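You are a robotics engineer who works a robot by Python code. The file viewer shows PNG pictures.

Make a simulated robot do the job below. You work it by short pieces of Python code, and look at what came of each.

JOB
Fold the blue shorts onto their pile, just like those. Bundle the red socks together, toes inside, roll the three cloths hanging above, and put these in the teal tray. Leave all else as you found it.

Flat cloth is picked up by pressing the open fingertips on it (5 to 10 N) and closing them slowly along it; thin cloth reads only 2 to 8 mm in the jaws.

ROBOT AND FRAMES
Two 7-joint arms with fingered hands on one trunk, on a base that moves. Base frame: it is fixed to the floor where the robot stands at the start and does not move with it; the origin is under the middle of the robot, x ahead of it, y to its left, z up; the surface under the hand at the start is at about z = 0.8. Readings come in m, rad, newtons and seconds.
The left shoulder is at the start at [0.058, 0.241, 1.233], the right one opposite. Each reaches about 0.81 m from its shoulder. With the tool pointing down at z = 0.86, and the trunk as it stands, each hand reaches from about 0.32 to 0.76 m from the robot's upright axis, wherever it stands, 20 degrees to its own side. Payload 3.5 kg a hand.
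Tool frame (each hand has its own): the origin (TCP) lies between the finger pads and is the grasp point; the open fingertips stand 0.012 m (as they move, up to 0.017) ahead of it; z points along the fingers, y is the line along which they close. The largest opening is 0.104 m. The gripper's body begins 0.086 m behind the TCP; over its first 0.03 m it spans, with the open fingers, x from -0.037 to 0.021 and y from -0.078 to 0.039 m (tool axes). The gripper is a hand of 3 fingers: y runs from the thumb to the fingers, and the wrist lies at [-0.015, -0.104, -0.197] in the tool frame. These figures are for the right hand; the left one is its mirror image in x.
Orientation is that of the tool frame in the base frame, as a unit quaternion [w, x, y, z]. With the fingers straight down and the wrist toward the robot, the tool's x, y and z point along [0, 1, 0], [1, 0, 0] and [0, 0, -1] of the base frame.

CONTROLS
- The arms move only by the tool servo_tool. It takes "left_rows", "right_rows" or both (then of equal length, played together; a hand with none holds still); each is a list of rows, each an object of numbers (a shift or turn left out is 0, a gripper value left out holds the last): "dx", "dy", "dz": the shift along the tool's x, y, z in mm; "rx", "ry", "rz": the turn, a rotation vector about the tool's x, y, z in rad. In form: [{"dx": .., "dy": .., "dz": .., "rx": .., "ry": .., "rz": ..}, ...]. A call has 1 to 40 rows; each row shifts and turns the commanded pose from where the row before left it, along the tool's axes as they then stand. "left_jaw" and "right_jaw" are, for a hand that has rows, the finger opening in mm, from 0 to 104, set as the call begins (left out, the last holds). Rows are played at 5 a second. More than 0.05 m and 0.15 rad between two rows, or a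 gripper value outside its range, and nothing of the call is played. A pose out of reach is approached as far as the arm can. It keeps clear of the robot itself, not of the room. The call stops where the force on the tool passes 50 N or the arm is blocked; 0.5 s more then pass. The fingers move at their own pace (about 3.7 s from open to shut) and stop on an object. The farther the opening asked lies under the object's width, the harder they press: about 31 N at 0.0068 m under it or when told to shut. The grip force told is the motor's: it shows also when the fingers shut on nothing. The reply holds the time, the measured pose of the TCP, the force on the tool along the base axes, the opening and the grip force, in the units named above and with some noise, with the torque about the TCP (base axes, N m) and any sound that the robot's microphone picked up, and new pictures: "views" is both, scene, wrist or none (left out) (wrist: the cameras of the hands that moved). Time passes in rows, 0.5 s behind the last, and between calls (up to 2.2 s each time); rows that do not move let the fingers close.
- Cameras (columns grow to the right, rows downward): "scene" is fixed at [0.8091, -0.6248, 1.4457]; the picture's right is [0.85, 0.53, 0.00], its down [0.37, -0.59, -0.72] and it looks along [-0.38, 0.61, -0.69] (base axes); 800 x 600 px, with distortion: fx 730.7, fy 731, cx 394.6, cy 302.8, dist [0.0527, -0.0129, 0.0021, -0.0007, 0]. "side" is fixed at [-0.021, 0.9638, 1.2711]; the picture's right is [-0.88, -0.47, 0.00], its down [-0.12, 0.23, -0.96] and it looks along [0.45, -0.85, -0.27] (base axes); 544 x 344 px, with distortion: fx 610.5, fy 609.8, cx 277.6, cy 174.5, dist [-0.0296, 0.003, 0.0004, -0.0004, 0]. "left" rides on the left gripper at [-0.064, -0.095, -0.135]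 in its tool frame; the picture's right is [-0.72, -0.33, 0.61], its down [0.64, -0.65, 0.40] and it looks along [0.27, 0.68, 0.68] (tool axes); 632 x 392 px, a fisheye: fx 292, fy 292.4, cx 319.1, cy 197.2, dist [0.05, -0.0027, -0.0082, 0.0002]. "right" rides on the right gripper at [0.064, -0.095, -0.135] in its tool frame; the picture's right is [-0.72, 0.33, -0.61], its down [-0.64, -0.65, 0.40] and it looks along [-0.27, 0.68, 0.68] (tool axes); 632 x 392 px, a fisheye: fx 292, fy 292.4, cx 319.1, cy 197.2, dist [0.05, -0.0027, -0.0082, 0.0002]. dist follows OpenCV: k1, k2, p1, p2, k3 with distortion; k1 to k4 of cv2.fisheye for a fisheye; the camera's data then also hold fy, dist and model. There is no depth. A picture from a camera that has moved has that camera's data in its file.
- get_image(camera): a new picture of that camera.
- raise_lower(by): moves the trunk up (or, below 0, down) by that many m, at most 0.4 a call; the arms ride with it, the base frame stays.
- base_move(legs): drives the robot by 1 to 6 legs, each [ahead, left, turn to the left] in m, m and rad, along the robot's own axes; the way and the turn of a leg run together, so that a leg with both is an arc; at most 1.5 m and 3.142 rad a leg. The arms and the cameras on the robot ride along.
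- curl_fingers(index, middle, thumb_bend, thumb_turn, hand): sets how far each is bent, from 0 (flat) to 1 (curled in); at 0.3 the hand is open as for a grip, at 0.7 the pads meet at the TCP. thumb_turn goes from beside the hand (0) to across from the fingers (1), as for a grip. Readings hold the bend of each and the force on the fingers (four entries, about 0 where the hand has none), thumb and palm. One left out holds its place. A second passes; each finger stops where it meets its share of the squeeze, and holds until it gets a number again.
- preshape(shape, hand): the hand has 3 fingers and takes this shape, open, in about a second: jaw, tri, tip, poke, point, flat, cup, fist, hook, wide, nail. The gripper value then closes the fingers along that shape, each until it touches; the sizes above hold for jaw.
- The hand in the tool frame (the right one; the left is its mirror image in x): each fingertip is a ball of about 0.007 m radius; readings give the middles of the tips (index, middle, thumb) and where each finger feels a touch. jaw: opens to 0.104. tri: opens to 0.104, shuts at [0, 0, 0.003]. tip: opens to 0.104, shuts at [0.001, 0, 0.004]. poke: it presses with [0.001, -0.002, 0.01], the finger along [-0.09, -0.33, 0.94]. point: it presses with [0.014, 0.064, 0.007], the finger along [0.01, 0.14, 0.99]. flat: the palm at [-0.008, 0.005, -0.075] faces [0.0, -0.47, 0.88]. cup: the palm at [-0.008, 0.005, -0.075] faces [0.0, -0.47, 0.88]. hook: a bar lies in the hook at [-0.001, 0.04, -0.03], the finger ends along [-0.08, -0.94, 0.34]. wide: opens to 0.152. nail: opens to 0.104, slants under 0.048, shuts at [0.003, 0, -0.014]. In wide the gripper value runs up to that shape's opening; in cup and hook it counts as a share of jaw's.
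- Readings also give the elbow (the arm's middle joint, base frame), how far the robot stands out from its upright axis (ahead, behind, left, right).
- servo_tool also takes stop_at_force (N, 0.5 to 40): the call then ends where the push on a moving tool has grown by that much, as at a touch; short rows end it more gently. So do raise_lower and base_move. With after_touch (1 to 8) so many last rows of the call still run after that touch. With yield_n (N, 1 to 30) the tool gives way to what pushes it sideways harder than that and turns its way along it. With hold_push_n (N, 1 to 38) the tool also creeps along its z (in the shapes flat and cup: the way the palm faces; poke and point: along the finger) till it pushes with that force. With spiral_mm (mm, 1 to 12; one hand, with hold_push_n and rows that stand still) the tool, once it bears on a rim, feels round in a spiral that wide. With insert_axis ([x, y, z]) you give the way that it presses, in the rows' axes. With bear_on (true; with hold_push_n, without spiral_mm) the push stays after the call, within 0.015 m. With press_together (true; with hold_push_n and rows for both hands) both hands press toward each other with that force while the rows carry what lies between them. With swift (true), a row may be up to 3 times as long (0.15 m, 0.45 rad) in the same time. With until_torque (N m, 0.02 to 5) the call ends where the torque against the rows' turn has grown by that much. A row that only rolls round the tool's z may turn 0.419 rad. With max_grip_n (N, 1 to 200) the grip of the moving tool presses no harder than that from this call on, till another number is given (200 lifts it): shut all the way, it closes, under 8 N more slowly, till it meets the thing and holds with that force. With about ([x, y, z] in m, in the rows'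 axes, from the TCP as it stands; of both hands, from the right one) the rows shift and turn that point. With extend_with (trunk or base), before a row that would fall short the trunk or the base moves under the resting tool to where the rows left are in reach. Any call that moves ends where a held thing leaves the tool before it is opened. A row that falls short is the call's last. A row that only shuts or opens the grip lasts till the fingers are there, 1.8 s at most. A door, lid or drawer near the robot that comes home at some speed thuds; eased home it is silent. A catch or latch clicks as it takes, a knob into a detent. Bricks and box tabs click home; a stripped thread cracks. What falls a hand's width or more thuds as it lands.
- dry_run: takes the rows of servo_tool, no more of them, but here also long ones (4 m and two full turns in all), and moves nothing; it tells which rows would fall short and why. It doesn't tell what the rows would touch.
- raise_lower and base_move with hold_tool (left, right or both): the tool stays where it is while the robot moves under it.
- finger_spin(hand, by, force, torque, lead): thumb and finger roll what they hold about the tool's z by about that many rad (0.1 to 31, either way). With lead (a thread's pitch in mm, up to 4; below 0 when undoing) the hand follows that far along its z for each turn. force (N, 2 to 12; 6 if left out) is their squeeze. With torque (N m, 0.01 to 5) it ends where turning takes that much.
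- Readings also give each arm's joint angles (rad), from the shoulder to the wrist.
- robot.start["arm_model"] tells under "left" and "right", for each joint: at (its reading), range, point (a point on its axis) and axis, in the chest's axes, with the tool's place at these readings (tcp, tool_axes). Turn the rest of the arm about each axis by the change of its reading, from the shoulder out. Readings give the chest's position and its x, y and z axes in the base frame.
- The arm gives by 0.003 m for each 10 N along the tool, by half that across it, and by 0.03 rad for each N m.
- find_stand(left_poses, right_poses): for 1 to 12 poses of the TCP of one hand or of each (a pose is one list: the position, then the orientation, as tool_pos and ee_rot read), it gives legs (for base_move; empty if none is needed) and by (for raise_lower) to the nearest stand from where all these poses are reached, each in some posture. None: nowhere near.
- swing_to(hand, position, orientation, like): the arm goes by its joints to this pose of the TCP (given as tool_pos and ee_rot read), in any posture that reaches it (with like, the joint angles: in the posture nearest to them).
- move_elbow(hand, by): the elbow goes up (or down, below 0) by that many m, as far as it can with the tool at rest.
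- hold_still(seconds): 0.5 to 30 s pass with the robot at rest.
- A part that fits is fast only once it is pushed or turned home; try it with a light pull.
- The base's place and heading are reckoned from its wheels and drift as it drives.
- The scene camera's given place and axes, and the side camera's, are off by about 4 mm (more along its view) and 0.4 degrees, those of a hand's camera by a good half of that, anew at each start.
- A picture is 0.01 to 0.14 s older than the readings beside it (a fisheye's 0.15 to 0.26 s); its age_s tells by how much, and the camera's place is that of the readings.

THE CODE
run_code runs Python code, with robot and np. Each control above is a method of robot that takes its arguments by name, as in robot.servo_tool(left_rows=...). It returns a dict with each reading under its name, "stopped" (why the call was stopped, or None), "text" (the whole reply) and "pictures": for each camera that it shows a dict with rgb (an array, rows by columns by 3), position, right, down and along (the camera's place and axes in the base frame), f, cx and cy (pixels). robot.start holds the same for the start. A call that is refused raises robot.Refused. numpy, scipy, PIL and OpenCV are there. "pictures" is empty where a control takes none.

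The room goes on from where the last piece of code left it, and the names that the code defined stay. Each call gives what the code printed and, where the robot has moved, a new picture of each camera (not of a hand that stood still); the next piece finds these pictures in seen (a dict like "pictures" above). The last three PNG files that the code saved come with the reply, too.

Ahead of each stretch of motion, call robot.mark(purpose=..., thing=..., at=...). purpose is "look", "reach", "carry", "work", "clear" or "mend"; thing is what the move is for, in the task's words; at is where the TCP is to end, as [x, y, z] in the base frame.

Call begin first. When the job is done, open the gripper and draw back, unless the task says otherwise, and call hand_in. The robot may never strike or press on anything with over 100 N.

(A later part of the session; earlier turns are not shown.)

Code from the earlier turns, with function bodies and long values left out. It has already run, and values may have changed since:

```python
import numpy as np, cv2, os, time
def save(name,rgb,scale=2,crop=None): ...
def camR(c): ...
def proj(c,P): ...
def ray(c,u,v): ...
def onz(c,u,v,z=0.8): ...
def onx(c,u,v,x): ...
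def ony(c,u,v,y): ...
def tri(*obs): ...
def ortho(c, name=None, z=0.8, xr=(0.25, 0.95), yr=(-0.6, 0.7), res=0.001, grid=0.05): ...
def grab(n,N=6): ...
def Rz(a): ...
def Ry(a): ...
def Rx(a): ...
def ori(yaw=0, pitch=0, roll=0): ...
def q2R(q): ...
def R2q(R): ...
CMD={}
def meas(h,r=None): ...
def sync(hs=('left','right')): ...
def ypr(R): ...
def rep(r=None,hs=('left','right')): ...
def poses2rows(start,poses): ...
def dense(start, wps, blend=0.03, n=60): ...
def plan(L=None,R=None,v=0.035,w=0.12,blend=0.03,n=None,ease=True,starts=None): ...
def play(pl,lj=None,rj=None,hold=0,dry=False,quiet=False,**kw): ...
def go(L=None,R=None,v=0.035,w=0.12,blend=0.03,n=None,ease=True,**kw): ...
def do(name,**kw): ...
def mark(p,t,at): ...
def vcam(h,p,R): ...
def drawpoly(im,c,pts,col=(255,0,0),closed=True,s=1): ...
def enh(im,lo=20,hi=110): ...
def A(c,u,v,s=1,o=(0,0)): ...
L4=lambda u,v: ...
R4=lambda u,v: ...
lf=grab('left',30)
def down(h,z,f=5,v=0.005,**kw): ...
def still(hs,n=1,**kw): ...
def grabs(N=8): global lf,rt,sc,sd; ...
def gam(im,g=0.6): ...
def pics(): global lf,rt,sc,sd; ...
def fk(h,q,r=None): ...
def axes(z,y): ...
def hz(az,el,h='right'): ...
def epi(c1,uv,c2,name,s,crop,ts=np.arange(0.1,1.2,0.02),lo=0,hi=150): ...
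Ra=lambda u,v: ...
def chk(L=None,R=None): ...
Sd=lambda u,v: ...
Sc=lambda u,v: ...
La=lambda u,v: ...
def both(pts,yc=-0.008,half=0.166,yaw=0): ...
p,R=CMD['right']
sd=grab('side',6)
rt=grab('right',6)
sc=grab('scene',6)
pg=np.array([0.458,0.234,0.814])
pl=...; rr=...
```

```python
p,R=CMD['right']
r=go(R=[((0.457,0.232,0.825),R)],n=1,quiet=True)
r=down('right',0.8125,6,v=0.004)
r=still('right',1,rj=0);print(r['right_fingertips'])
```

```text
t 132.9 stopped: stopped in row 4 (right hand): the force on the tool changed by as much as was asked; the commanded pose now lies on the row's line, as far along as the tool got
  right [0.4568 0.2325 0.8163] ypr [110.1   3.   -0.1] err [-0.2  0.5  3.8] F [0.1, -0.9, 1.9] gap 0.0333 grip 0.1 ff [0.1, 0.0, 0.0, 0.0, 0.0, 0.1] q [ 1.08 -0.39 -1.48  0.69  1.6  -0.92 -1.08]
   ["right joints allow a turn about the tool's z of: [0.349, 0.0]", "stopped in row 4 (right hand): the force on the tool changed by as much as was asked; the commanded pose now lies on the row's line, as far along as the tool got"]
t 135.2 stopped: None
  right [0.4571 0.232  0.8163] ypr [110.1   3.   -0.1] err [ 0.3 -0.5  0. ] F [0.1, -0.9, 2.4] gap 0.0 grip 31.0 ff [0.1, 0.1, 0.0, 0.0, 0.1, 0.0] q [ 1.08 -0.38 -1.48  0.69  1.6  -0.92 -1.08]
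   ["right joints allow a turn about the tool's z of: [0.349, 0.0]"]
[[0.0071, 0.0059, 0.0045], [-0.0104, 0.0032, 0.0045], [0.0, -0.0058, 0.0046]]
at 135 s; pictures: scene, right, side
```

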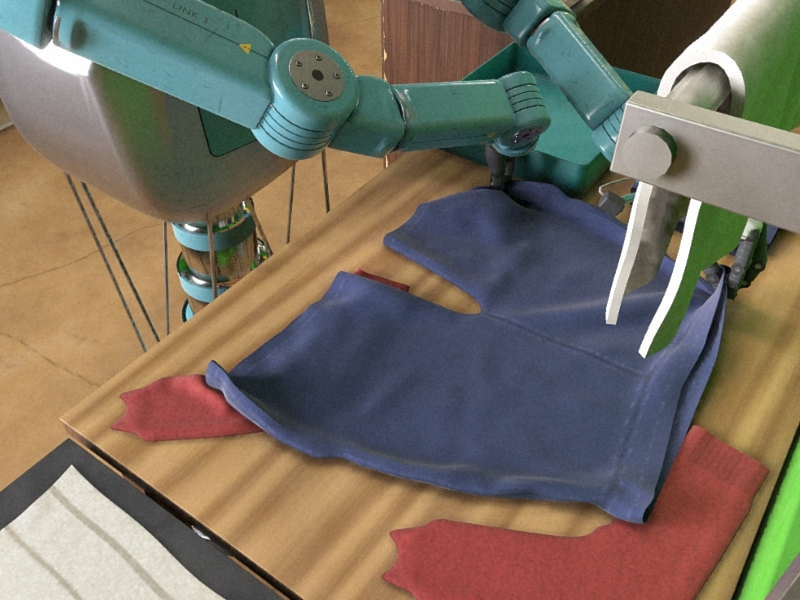

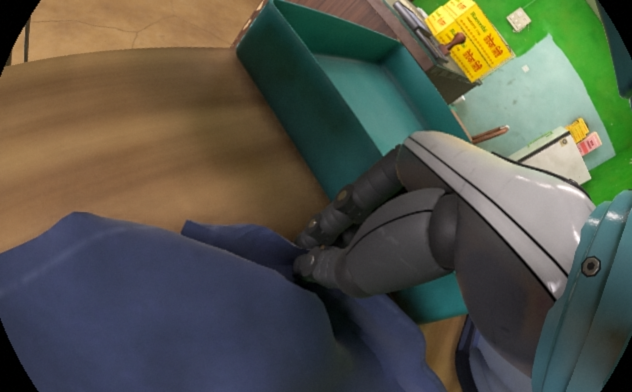

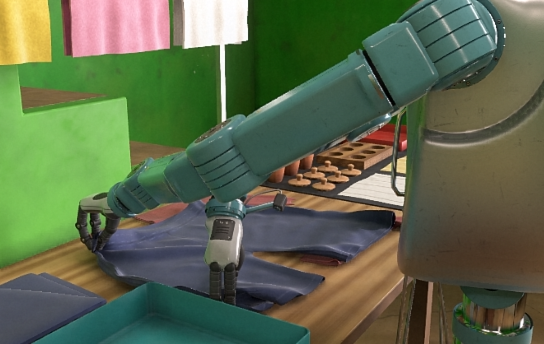

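```python
mark('work','blue shorts',(0.425,-0.28,0.84))
pl=plan(R=[((0.44,0.20,0.91),ori(100,0)),((0.425,0.10,1.01),ori(95,0)),((0.42,-0.02,1.05),ori(88,5))],
        L=[((0.80,0.135,0.885),ori(0,20,0)),((0.80,0.06,0.945),ori(0,22,8)),((0.795,-0.015,0.96),ori(0,25,15))],v=0.025)
rr=play(pl,dry=True)
if 'every row' in rr['text']:
    r=play(pl)
```

```text
dry 16 every row is in reach
left fingertips at the last pose, as now bent (base frame): [[0.798, -0.021, 0.956], [0.797, -0.004, 0.96], [0.788, -0.014, 0.954]]
right fingertips at the last pose, as now bent (base frame): [[0.413, -0.014, 1.045], [0.431, -0.017, 1.046], [0.42, -0.026, 1.045]]
t 138.9 stopped: None
  left [ 0.7927 -0.0166  0.962 ] ypr [-0.6 24.8 15.3] err [-2.3 -1.6  2. ] F [-4.6, -0.3, 0.6] gap 0.0 grip 31.2 ff [0.0, 0.1, 0.1, 0.0, 0.0, 0.0] q [ 1.36 -0.16 -1.49  0.75  0.15 -1.04  1.15]
  right [ 0.4207 -0.0205  1.0492] ypr [88.   5.  -0.1] err [ 0.7 -0.5 -0.8] F [4.7, 0.1, -2.1] gap 0.0 grip 30.6 ff [0.0, 0.0, 0.0, 0.1, 0.0, 0.0] q [ 1.42  0.7  -1.28  2.26  1.51 -1.05 -0.02]
   ["left joints allow a turn about the tool's z of: [0.873, -0.349]", "right joints allow a turn about the tool's z of: [2.443, -3.316]"]
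at 139 s; pictures: scene, right, left, side
```

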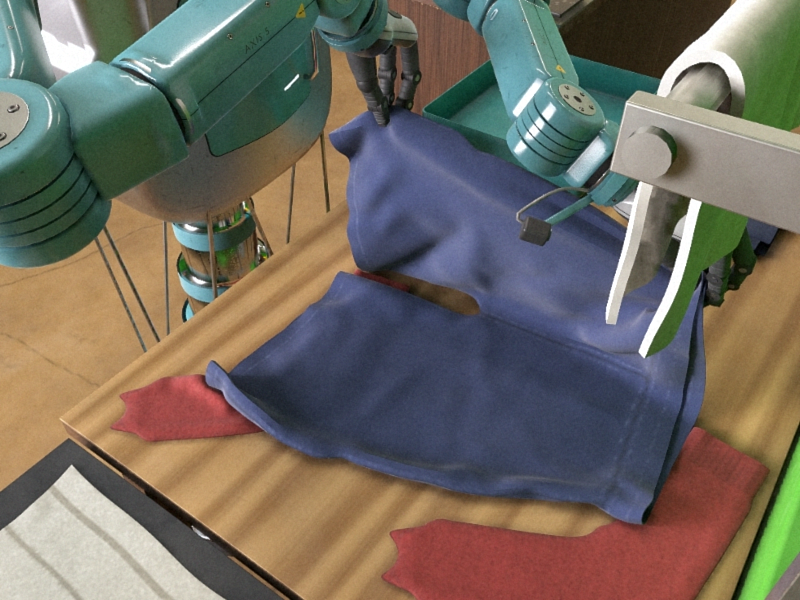

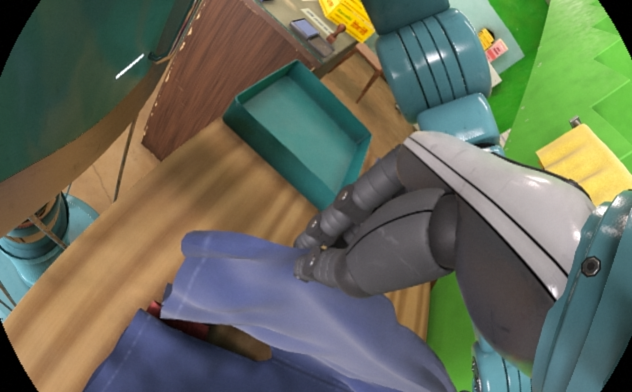

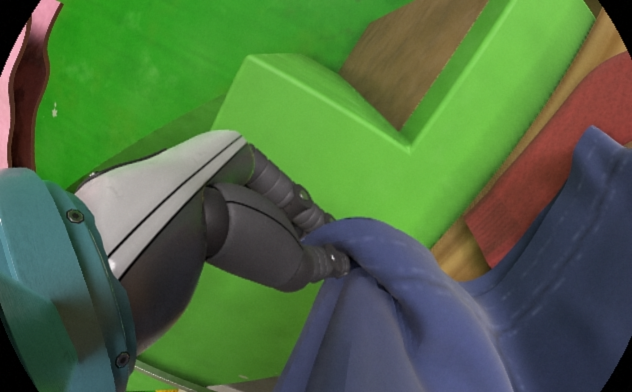

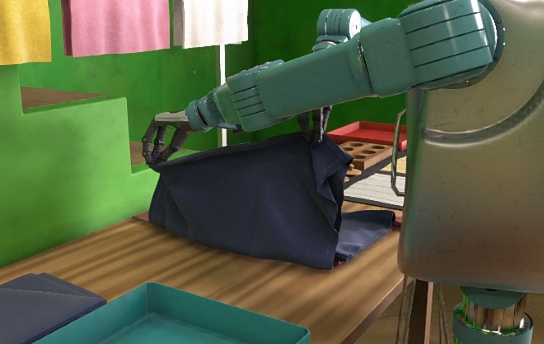

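```python
r=do('base_move',legs=[[0,-0.13,0]],hold_tool='both');rep(r);print(r['robot x, y, heading']);sync()
pl=plan(R=[((0.425,-0.13,1.015),ori(88,10)),((0.428,-0.225,0.94),ori(85,15)),((0.432,-0.275,0.875),ori(85,20))],
        L=[((0.795,-0.08,0.94),ori(0,25,15)),((0.795,-0.135,0.905),ori(-3,25,8)),((0.795,-0.165,0.872),ori(-8,25,0))],v=0.025)
print([round(float(np.linalg.norm(a[0]-b[0])),3) for a,b in zip(pl['left'],pl['right'])])
rr=play(pl,dry=True)
if 'every row' in rr['text']:
    r=play(pl);print(r['right_elbow'])
    pics();ortho(sc,'o1.png',z=0.81,xr=(0.25,0.92),yr=(-0.42,0.2),res=0.0006)
```

```text
t 143.8 stopped: None
  left [ 0.7928 -0.0145  0.9616] ypr [-0.2 24.8 15.2] err [-2.2  0.5  1.6] F [-4.7, -0.8, 1.1] gap 0.0 grip 31.1 ff [0.0, 0.0, 0.0, 0.0, 0.0, 0.0] q [ 1.33  0.28 -1.47  1.21  0.17 -1.06  1.13]
  right [ 0.4211 -0.0211  1.0494] ypr [88.2  4.9 -0. ] err [ 1.1 -1.1 -0.6] F [4.6, 0.0, -2.2] gap 0.0 grip 30.9 ff [0.0, 0.0, 0.0, 0.0, 0.0, 0.0] q [ 1.48  0.25 -1.37  1.99  1.33 -1.06  0.19]
[0.091, -0.1304, 0.002]
[0.382, 0.381, 0.381, 0.381, 0.381, 0.38, 0.379, 0.379, 0.379, 0.379, 0.379, 0.379, 0.379, 0.379]
dry 14 every row is in reach
left fingertips at the last pose, as now bent (base frame): [[0.797, -0.172, 0.869], [0.799, -0.154, 0.869], [0.789, -0.164, 0.866]]
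right fingertips at the last pose, as now bent (base frame): [[0.426, -0.267, 0.872], [0.444, -0.272, 0.872], [0.431, -0.279, 0.87]]
t 147.3 stopped: None
  left [ 0.7936 -0.1659  0.8729] ypr [-8.3 24.7  0.2] err [-1.4 -0.9  0.9] F [-2.6, -0.5, -0.5] gap 0.0 grip 31.1 ff [0.1, 0.0, 0.1, 0.0, 0.0, 0.0] q [ 1.19 -0.19 -1.42  0.5   0.   -0.56  1.34]
  right [ 0.4325 -0.2745  0.8767] ypr [85.  20.3 -0.1] err [0.5 0.5 1.7] F [3.4, 0.9, 0.0] gap 0.0 grip 30.4 ff [0.0, 0.0, 0.0, 0.0, 0.0, 0.1] q [ 0.81  1.14 -1.29  2.    2.01 -0.58 -1.24]
   ["left joints allow a turn about the tool's z of: [0.349, -0.175]", "right joints allow a turn about the tool's z of: [0.175, -3.84]"]
[0.252, -0.632, 1.124]
at 147 s; pictures: scene, right, left, side, o1.png
```

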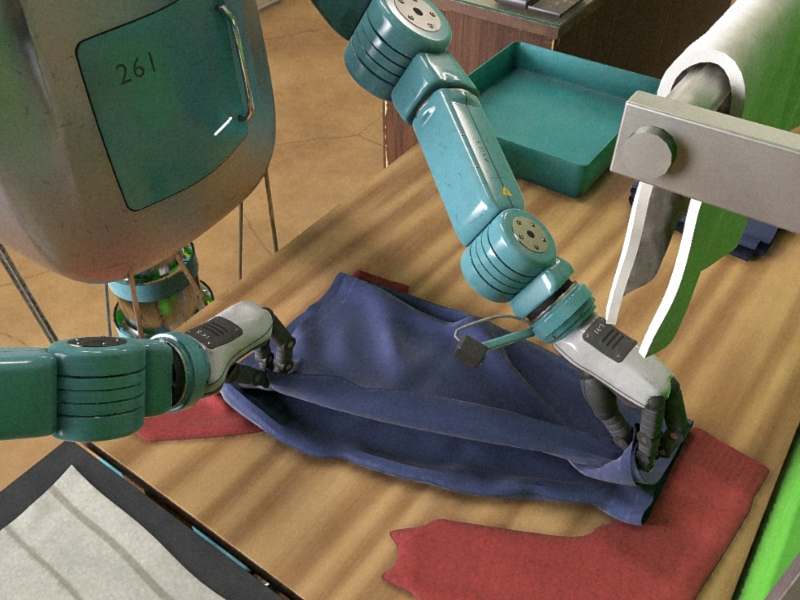

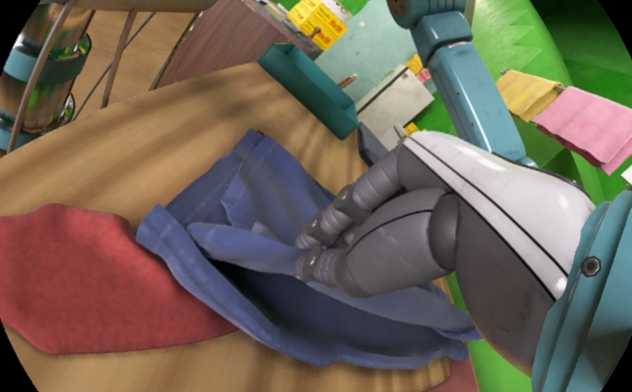

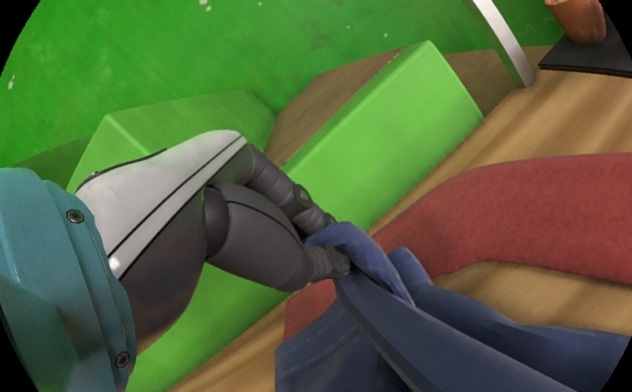

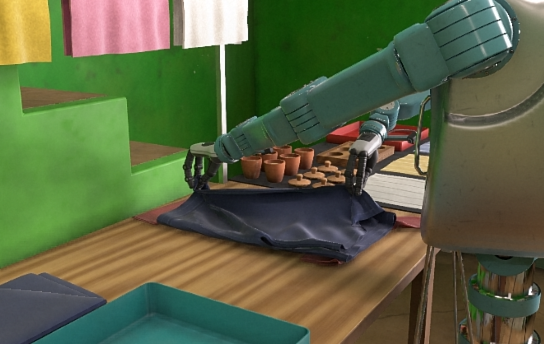

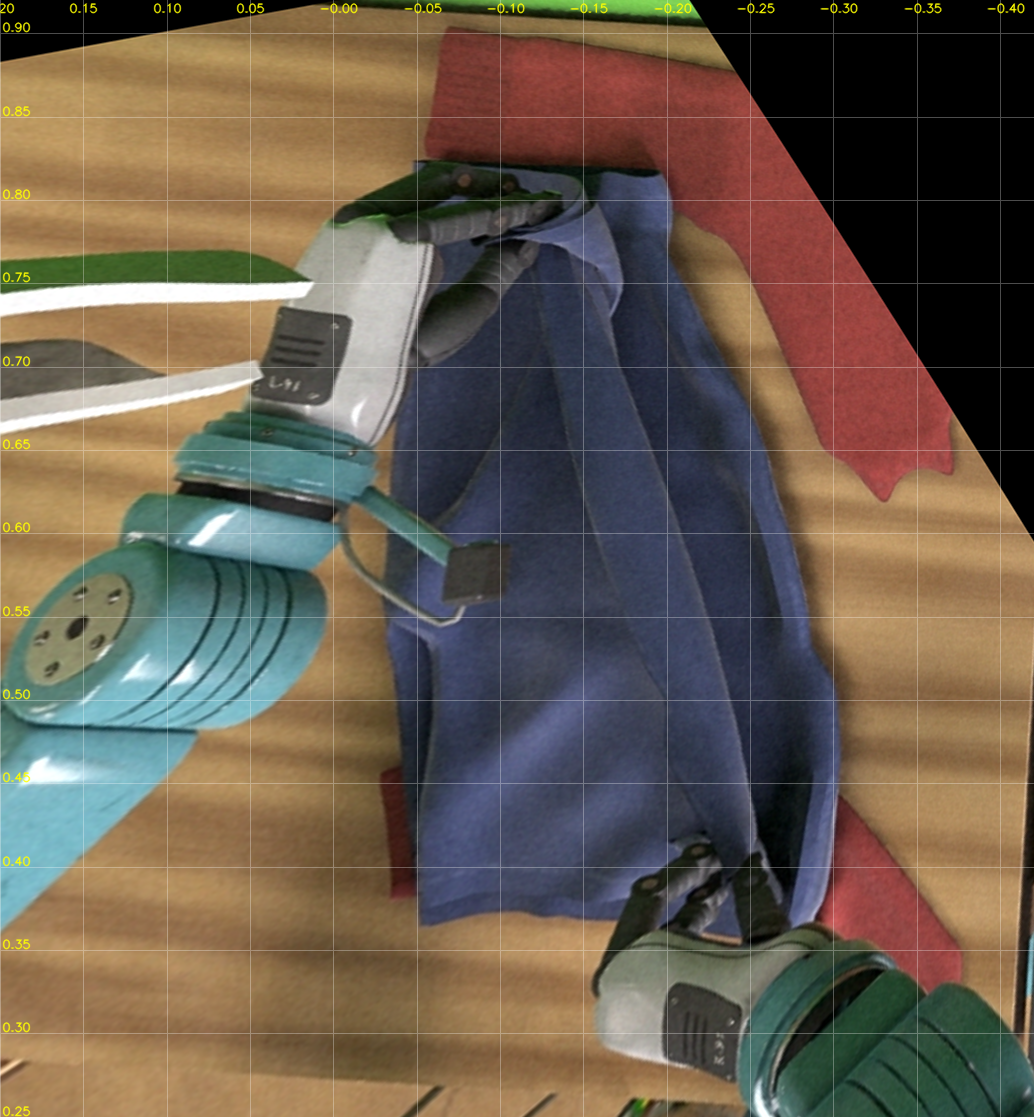

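```python
mark('clear','blue shorts',(0.70,0.02,0.97))
p,R=CMD['left']
pl=plan(L=[(p+np.array([0,0.012,0.003]),R)],n=6,ease=False)
pl['left']+=plan(L=[(p+np.array([0,0.03,0.07]),R),((0.66,0.06,0.97),ori(-25,10))],starts={'left':pl['left'][-1]},v=0.03)['left']
r=play(pl,lj=55)
pics();ortho(sc,'o1.png',z=0.81,xr=(0.25,0.92),yr=(-0.42,0.2),res=0.0006)
ortho(lf,'o2.png',z=0.81,xr=(0.25,0.92),yr=(-0.42,0.2),res=0.0006);
```

```text
t 151.8 stopped: None
  left [0.6603 0.0605 0.9703] ypr [-25.2   9.9  -0. ] err [0.3 0.5 0.3] F [-0.3, 0.1, -0.4] gap 0.0551 grip 0.0 ff [0.1, 0.0, 0.1, 0.0, 0.0, 0.0] q [ 1.42  0.9  -1.52  1.8   0.89 -0.76  0.7 ]
   ["left joints allow a turn about the tool's z of: [0.349, -3.142]"]
at 152 s; pictures: scene, left, side, o1.png, o2.png
```

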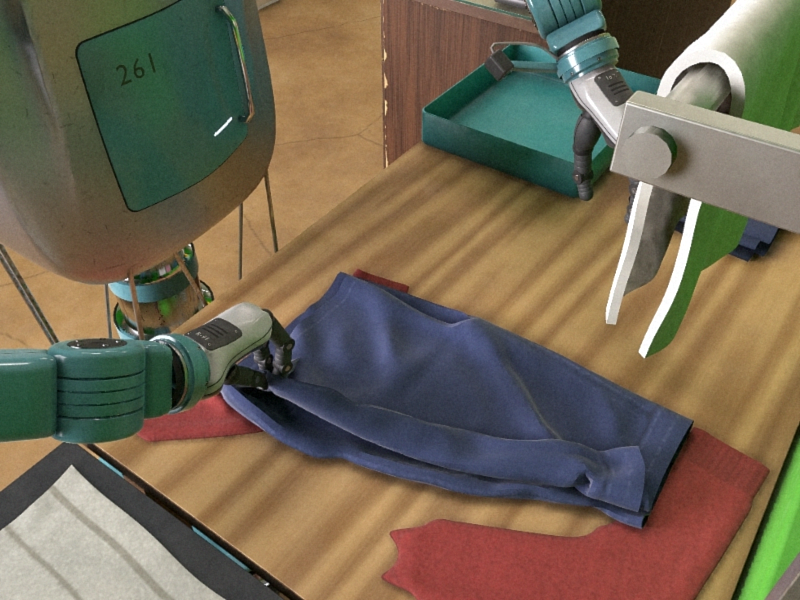

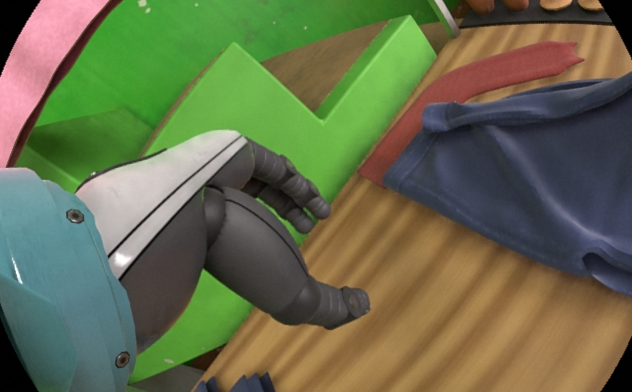

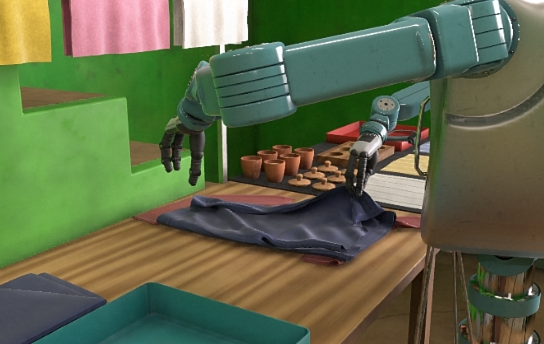

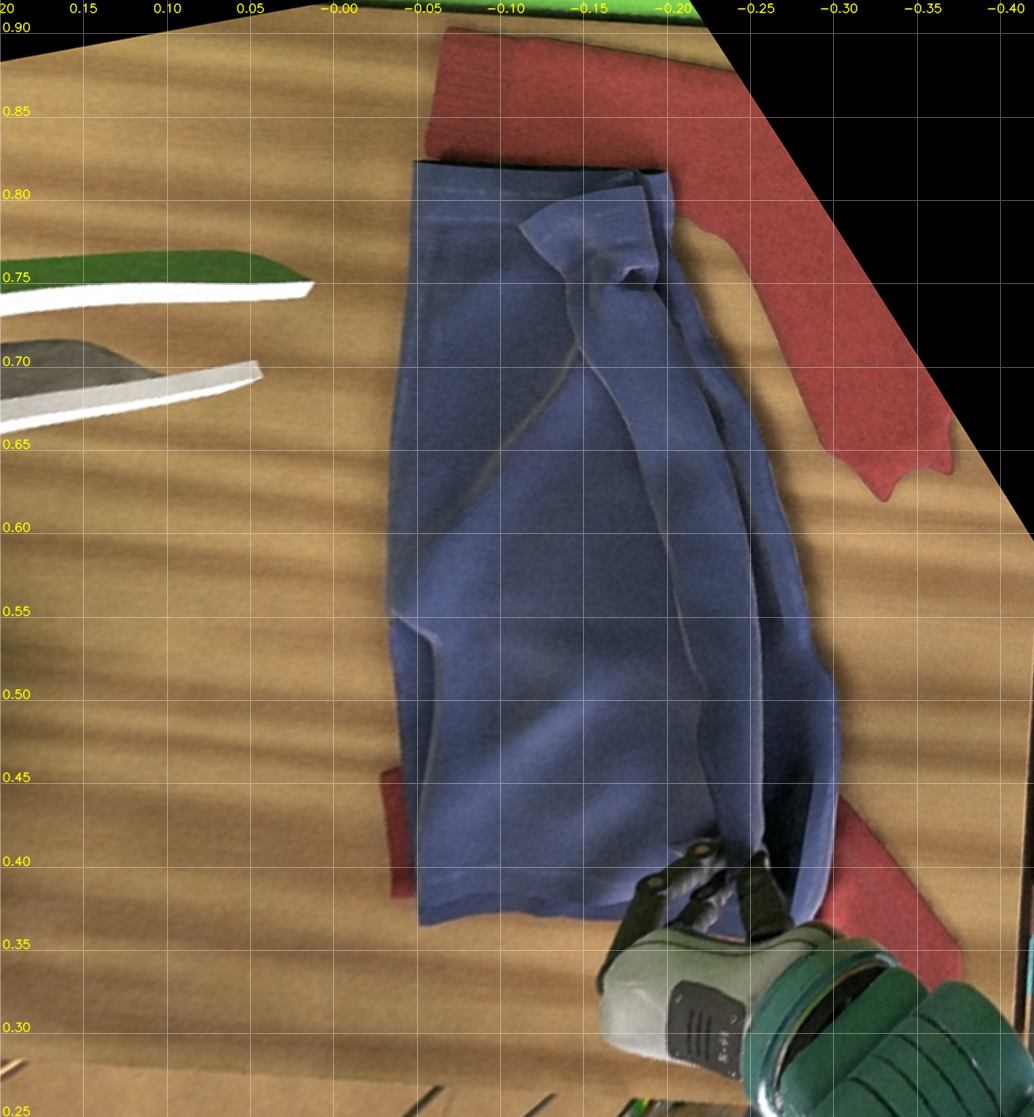

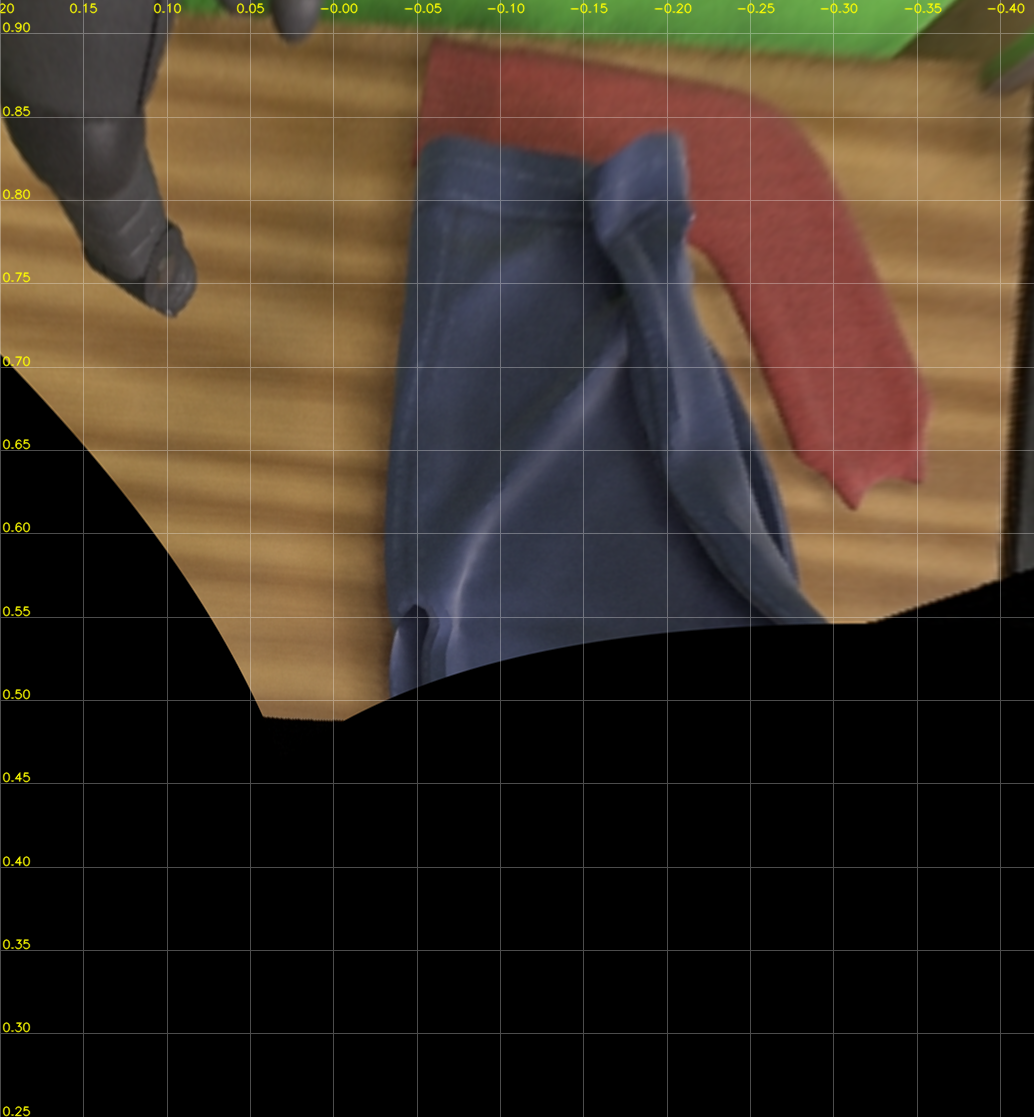

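```python
lf=grab('left',4);sc=grab('scene',4);sd=grab('side',4);rt=grab('right',4)
save('a.png',enh(lf['rgb'],10,140),6,(380,50,632,240))
save('b.png',enh(sc['rgb'],10,150),5,(420,380,700,540))
save('c.png',enh(sd['rgb'],10,150),6,(150,170,410,280))
```

```text
at 152 s; pictures: a.png, b.png, c.png
```

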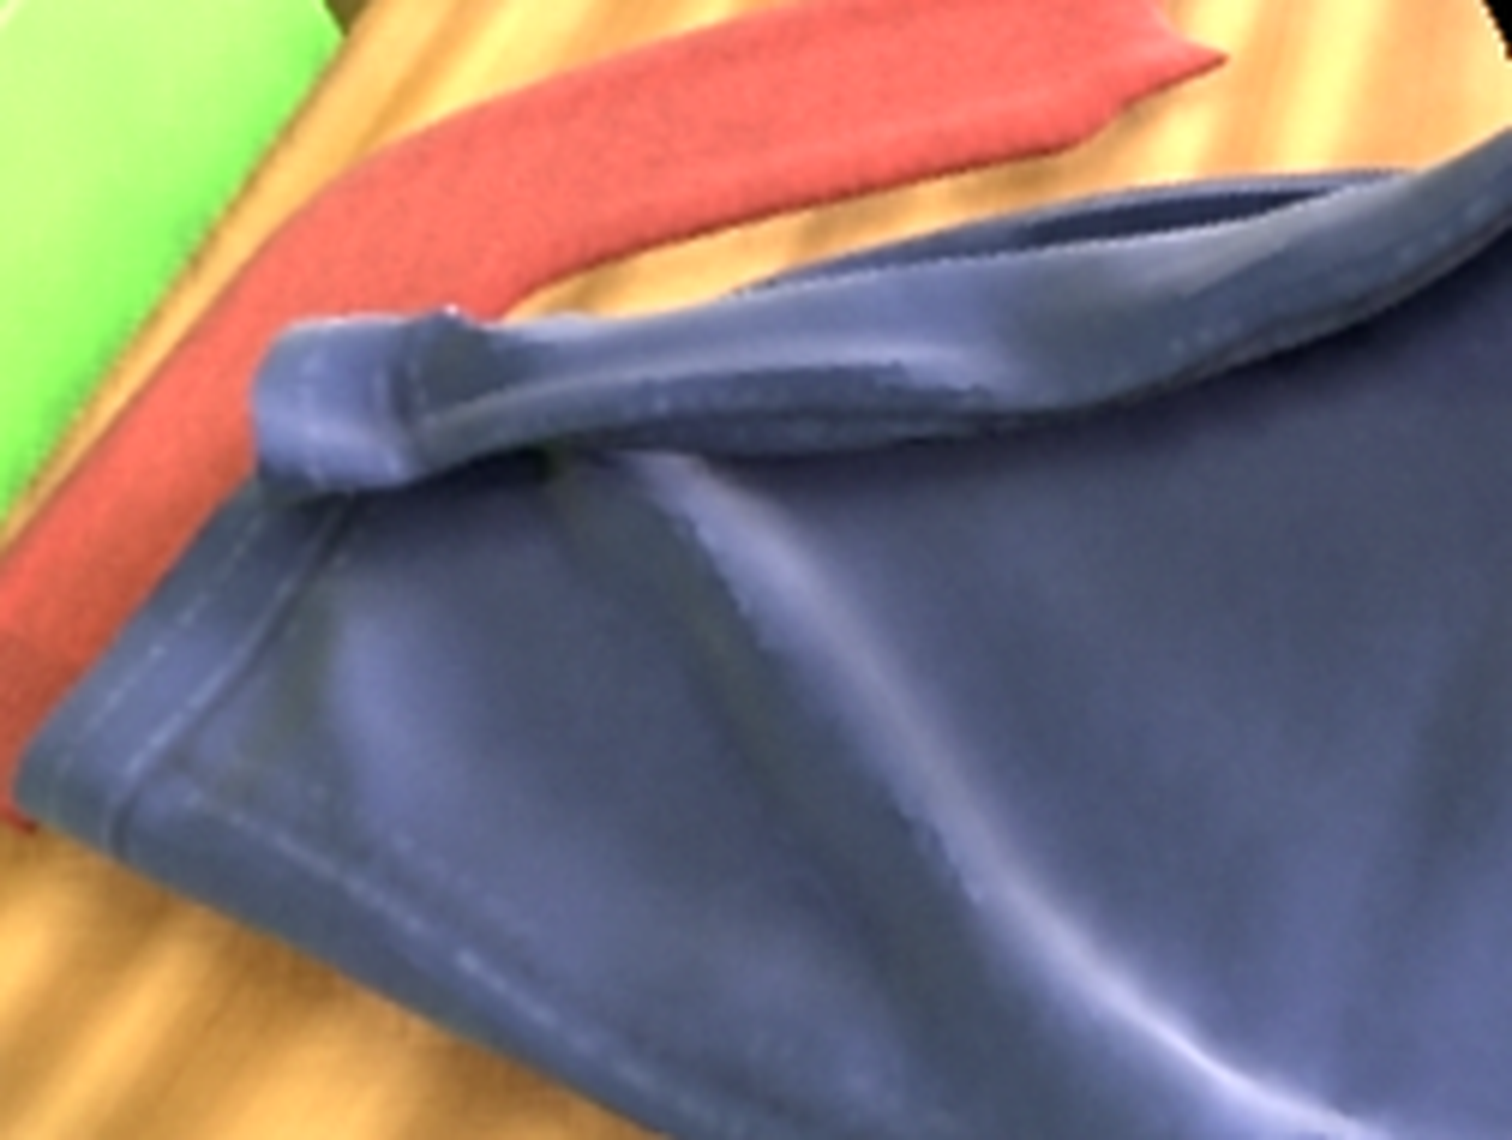

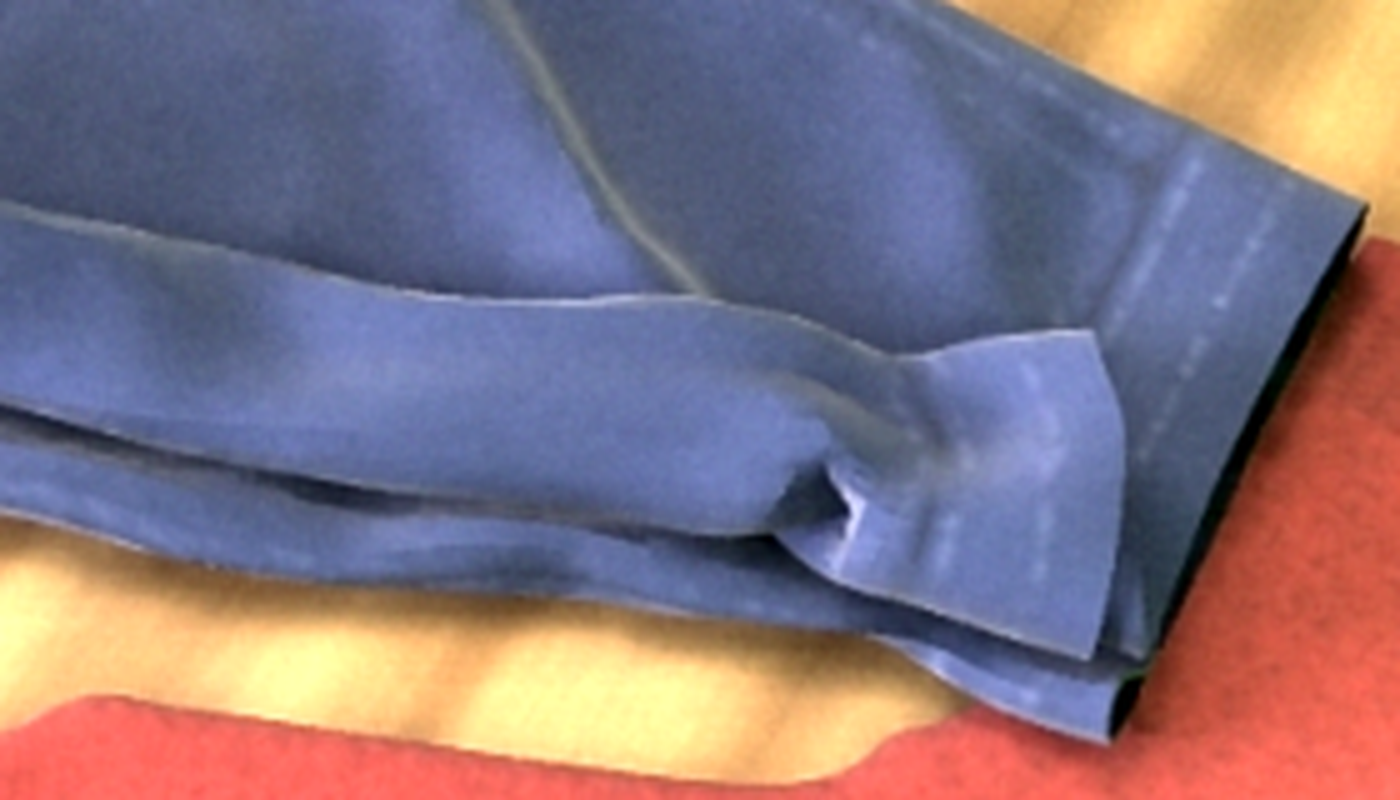

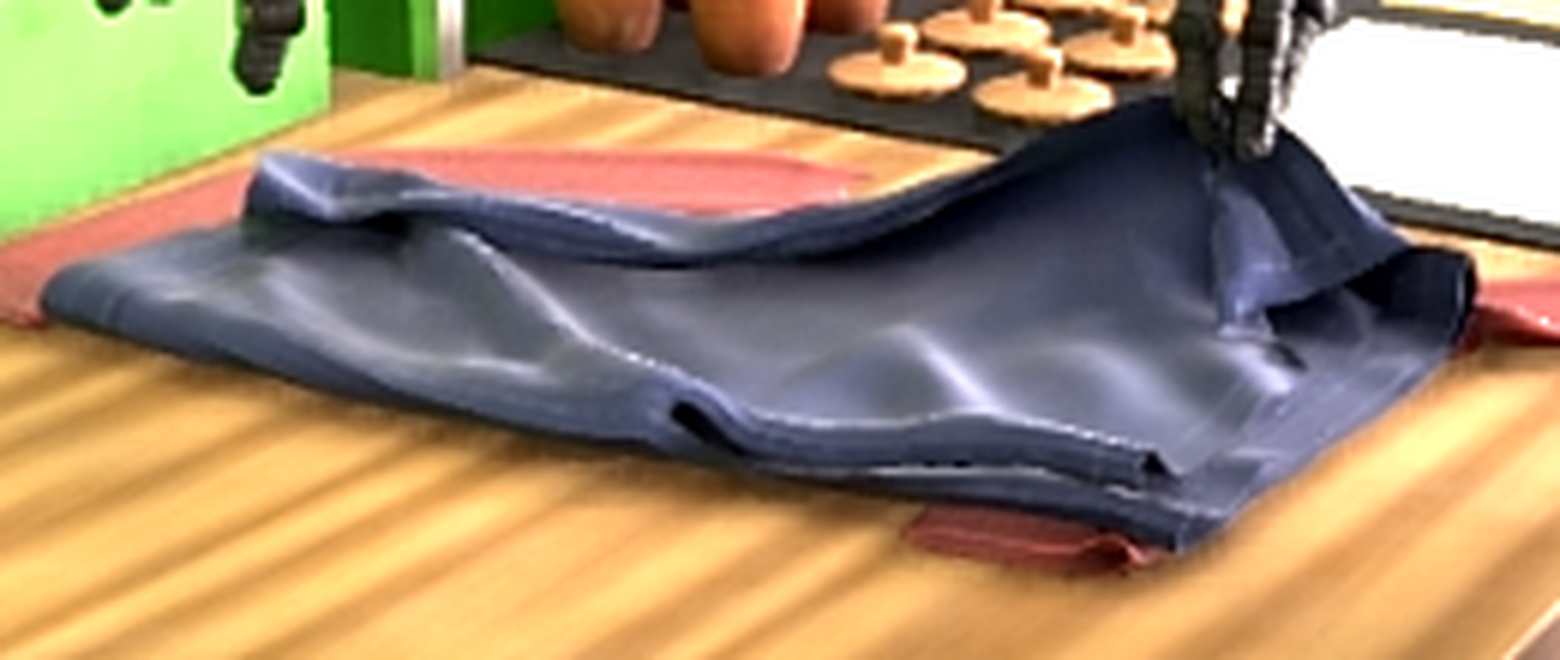

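```python
La=lambda u,v:A(lf,u,v,6,(380,50));Sc=lambda u,v:A(sc,u,v,5,(420,380));Sd=lambda u,v:A(sd,u,v,6,(150,170))
def match(p1,curve):
    best=None
    for a,b in zip(curve[:-1],curve[1:]):
        for t in np.linspace(0,1,12):
            q=(a[0],a[1]+(b[1]-a[1])*t,a[2]+(b[2]-a[2])*t);P,e=tri(p1,q)
            if best is None or e[0]<best[1][0]: best=(P,e)
    return best
cl=[La(*q) for q in [(260,440),(330,480),(420,465),(500,425),(600,400),(750,385),(900,385),(1000,400),(1100,390),(1250,335),(1400,270)]]
for q in [(1092,332),(900,358),(800,318),(700,297),(600,302),(450,298),(250,255),(0,203)]:
    print(q,match(Sc(*q),cl))
print('ridge junction',tri(La(640,452),Sd(440,228)))
for x in (0.72,0.735,0.75):
  for yw,pt in ((-60,20),(-50,20),(-45,25)):
    R=ori(yw,pt)
    play(plan(L=[((x,-0.16,0.89),R),((x,-0.175,0.84),R),((x,-0.21,0.84),R)]),dry=True) if (x,yw) in((0.72,-60),(0.735,-50),(0.75,-45)) else None
```

```text
(1092, 332) (array([ 0.7861, -0.1394,  0.8447]), [0.0003, 0.0003])
(900, 358) (array([ 0.7553, -0.1528,  0.8284]), [0.0003, 0.0003])
(800, 318) (array([ 0.7359, -0.1592,  0.8349]), [0.0, 0.0])
(700, 297) (array([ 0.7169, -0.1663,  0.836 ]), [0.0004, 0.0004])
(600, 302) (array([ 0.6997, -0.175 ,  0.8317]), [0.0005, 0.0005])
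(450, 298) (array([ 0.6733, -0.1855,  0.8257]), [0.0007, 0.0007])
(250, 255) (array([ 0.6318, -0.194 ,  0.8199]), [0.0003, 0.0003])
(0, 203) (array([ 0.5833, -0.2157,  0.8279]), [0.0001, 0.0001])
ridge junction (array([ 0.715 , -0.1643,  0.8221]), [0.0034, 0.0034])
dry 11 every row is in reach
left fingertips at the last pose, as now bent (base frame): [[0.731, -0.241, 0.848], [0.746, -0.234, 0.849], [0.703, -0.181, 0.825]]
dry 11 every row is in reach
left fingertips at the last pose, as now bent (base frame): [[0.752, -0.239, 0.848], [0.765, -0.229, 0.848], [0.714, -0.184, 0.825]]
dry 11 every row is in reach
left fingertips at the last pose, as now bent (base frame): [[0.768, -0.237, 0.851], [0.781, -0.225, 0.851], [0.728, -0.187, 0.822]]
at 152 s; pictures: scene, side
```

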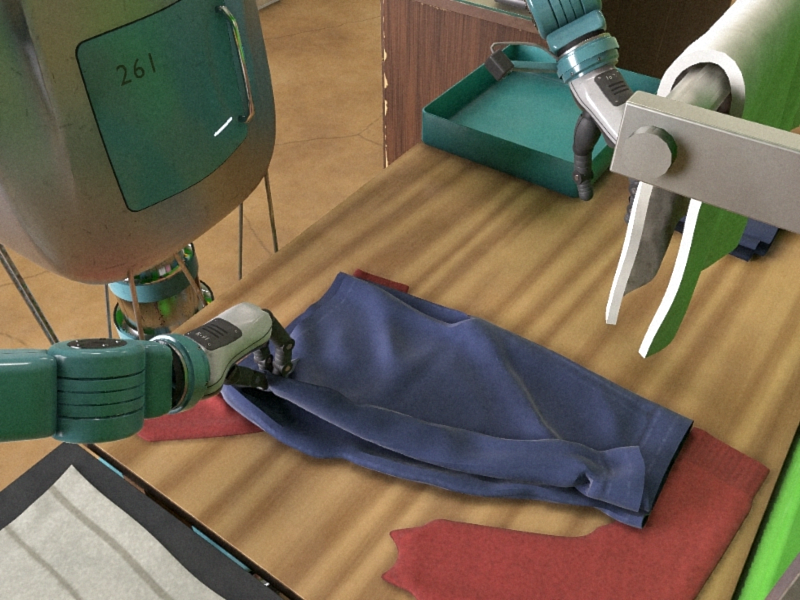

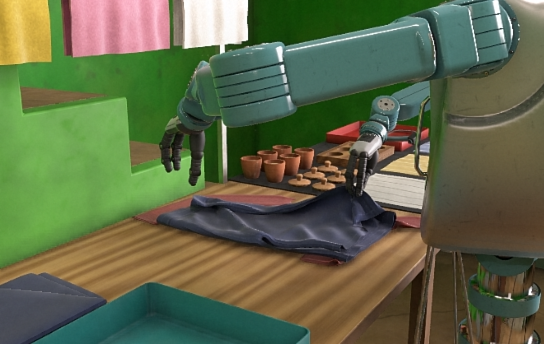

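```python
Rg=ori(-55,25);pg=np.array([0.744,-0.168,0.8315])
mark('reach','blue shorts, side seam at the hip',pg)
pl=plan(L=[(pg+[-0.01,0.02,0.06],Rg),(pg,Rg)],v=0.028)
rr=play(pl,dry=True)
if 'every row' in rr['text']:
    r=play(pl,lj=42)
    r=still('left',1,lj=0);print(r['left_fingertips'])
    pics();save('a.png',enh(lf['rgb'],10,140),5,(220,130,480,350))
```

```text
dry 12 left hand would fall short: row 12 (row 12: the arm is stretched; short by 0.007 m and 0.0 rad; the last pose is in reach with the trunk moved by -0.1 m; with extend_with the robot looks for a place from which the rows are in reach)
left fingertips at the last pose, as now bent (base frame): [[0.758, -0.197, 0.842], [0.772, -0.188, 0.843], [0.726, -0.142, 0.814]]
at 152 s; pictures: scene, side
```

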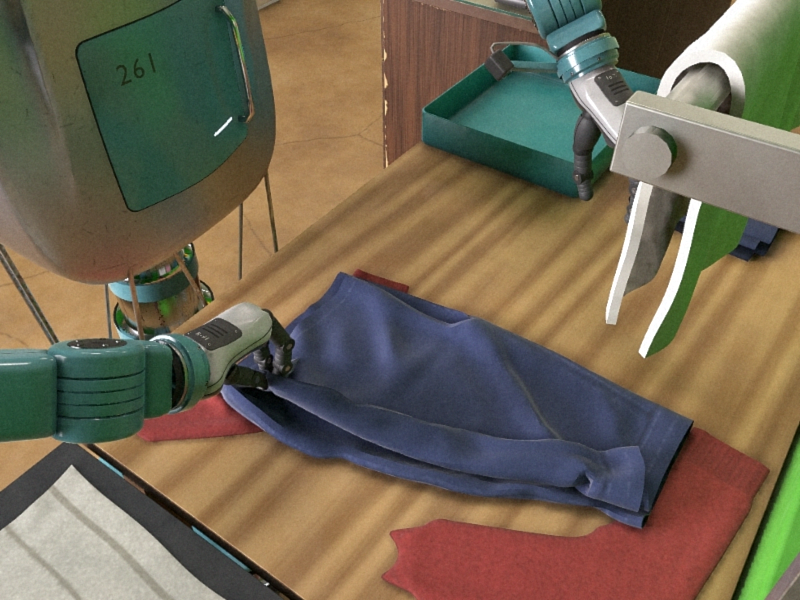

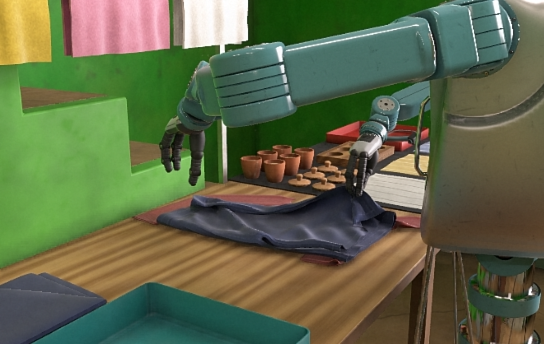

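```python
Rg=ori(-46,22);pg=np.array([0.741,-0.169,0.8310])
mark('reach','blue shorts, side seam at the hip',pg)
pl=plan(L=[(pg+[-0.01,0.02,0.06],Rg),(pg,Rg)],v=0.028)
rr=play(pl,dry=True)
if 'every row' in rr['text']:
    r=play(pl,lj=44)
    r=still('left',1,lj=0);print(r['left_fingertips'])
    pics();save('a.png',enh(lf['rgb'],10,140),5,(220,130,480,350))
```

```text
dry 12 every row is in reach
left fingertips at the last pose, as now bent (base frame): [[0.759, -0.196, 0.84], [0.772, -0.185, 0.841], [0.718, -0.145, 0.815]]
t 154.8 stopped: None
  left [ 0.7406 -0.1684  0.8313] ypr [-45.8  22.1  -0. ] err [-0.4  0.6  0.3] F [0.0, 1.0, 0.7] gap 0.0433 grip 0.0 ff [0.0, 0.0, 0.1, 0.0, 0.0, 0.1] q [ 1.14  0.03 -1.43  0.62  1.85 -0.24 -0.78]
   ["left joints allow a turn about the tool's z of: [0.0, 0.0]"]
t 157.0 stopped: None
  left [ 0.7408 -0.1684  0.8315] ypr [-45.8  22.2   0.2] err [-0.2  0.6  0.5] F [0.1, 0.6, 0.5] gap 0.0 grip 30.8 ff [0.0, 0.1, 0.0, 0.1, 0.0, 0.1] q [ 1.14  0.03 -1.43  0.62  1.85 -0.23 -0.77]
   ["left joints allow a turn about the tool's z of: [0.0, 0.0]"]
[[-0.0067, 0.0036, 0.0045], [0.0127, -0.0012, 0.0027], [-0.0011, -0.0126, 0.0036]]
at 157 s; pictures: scene, left, side, a.png
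```

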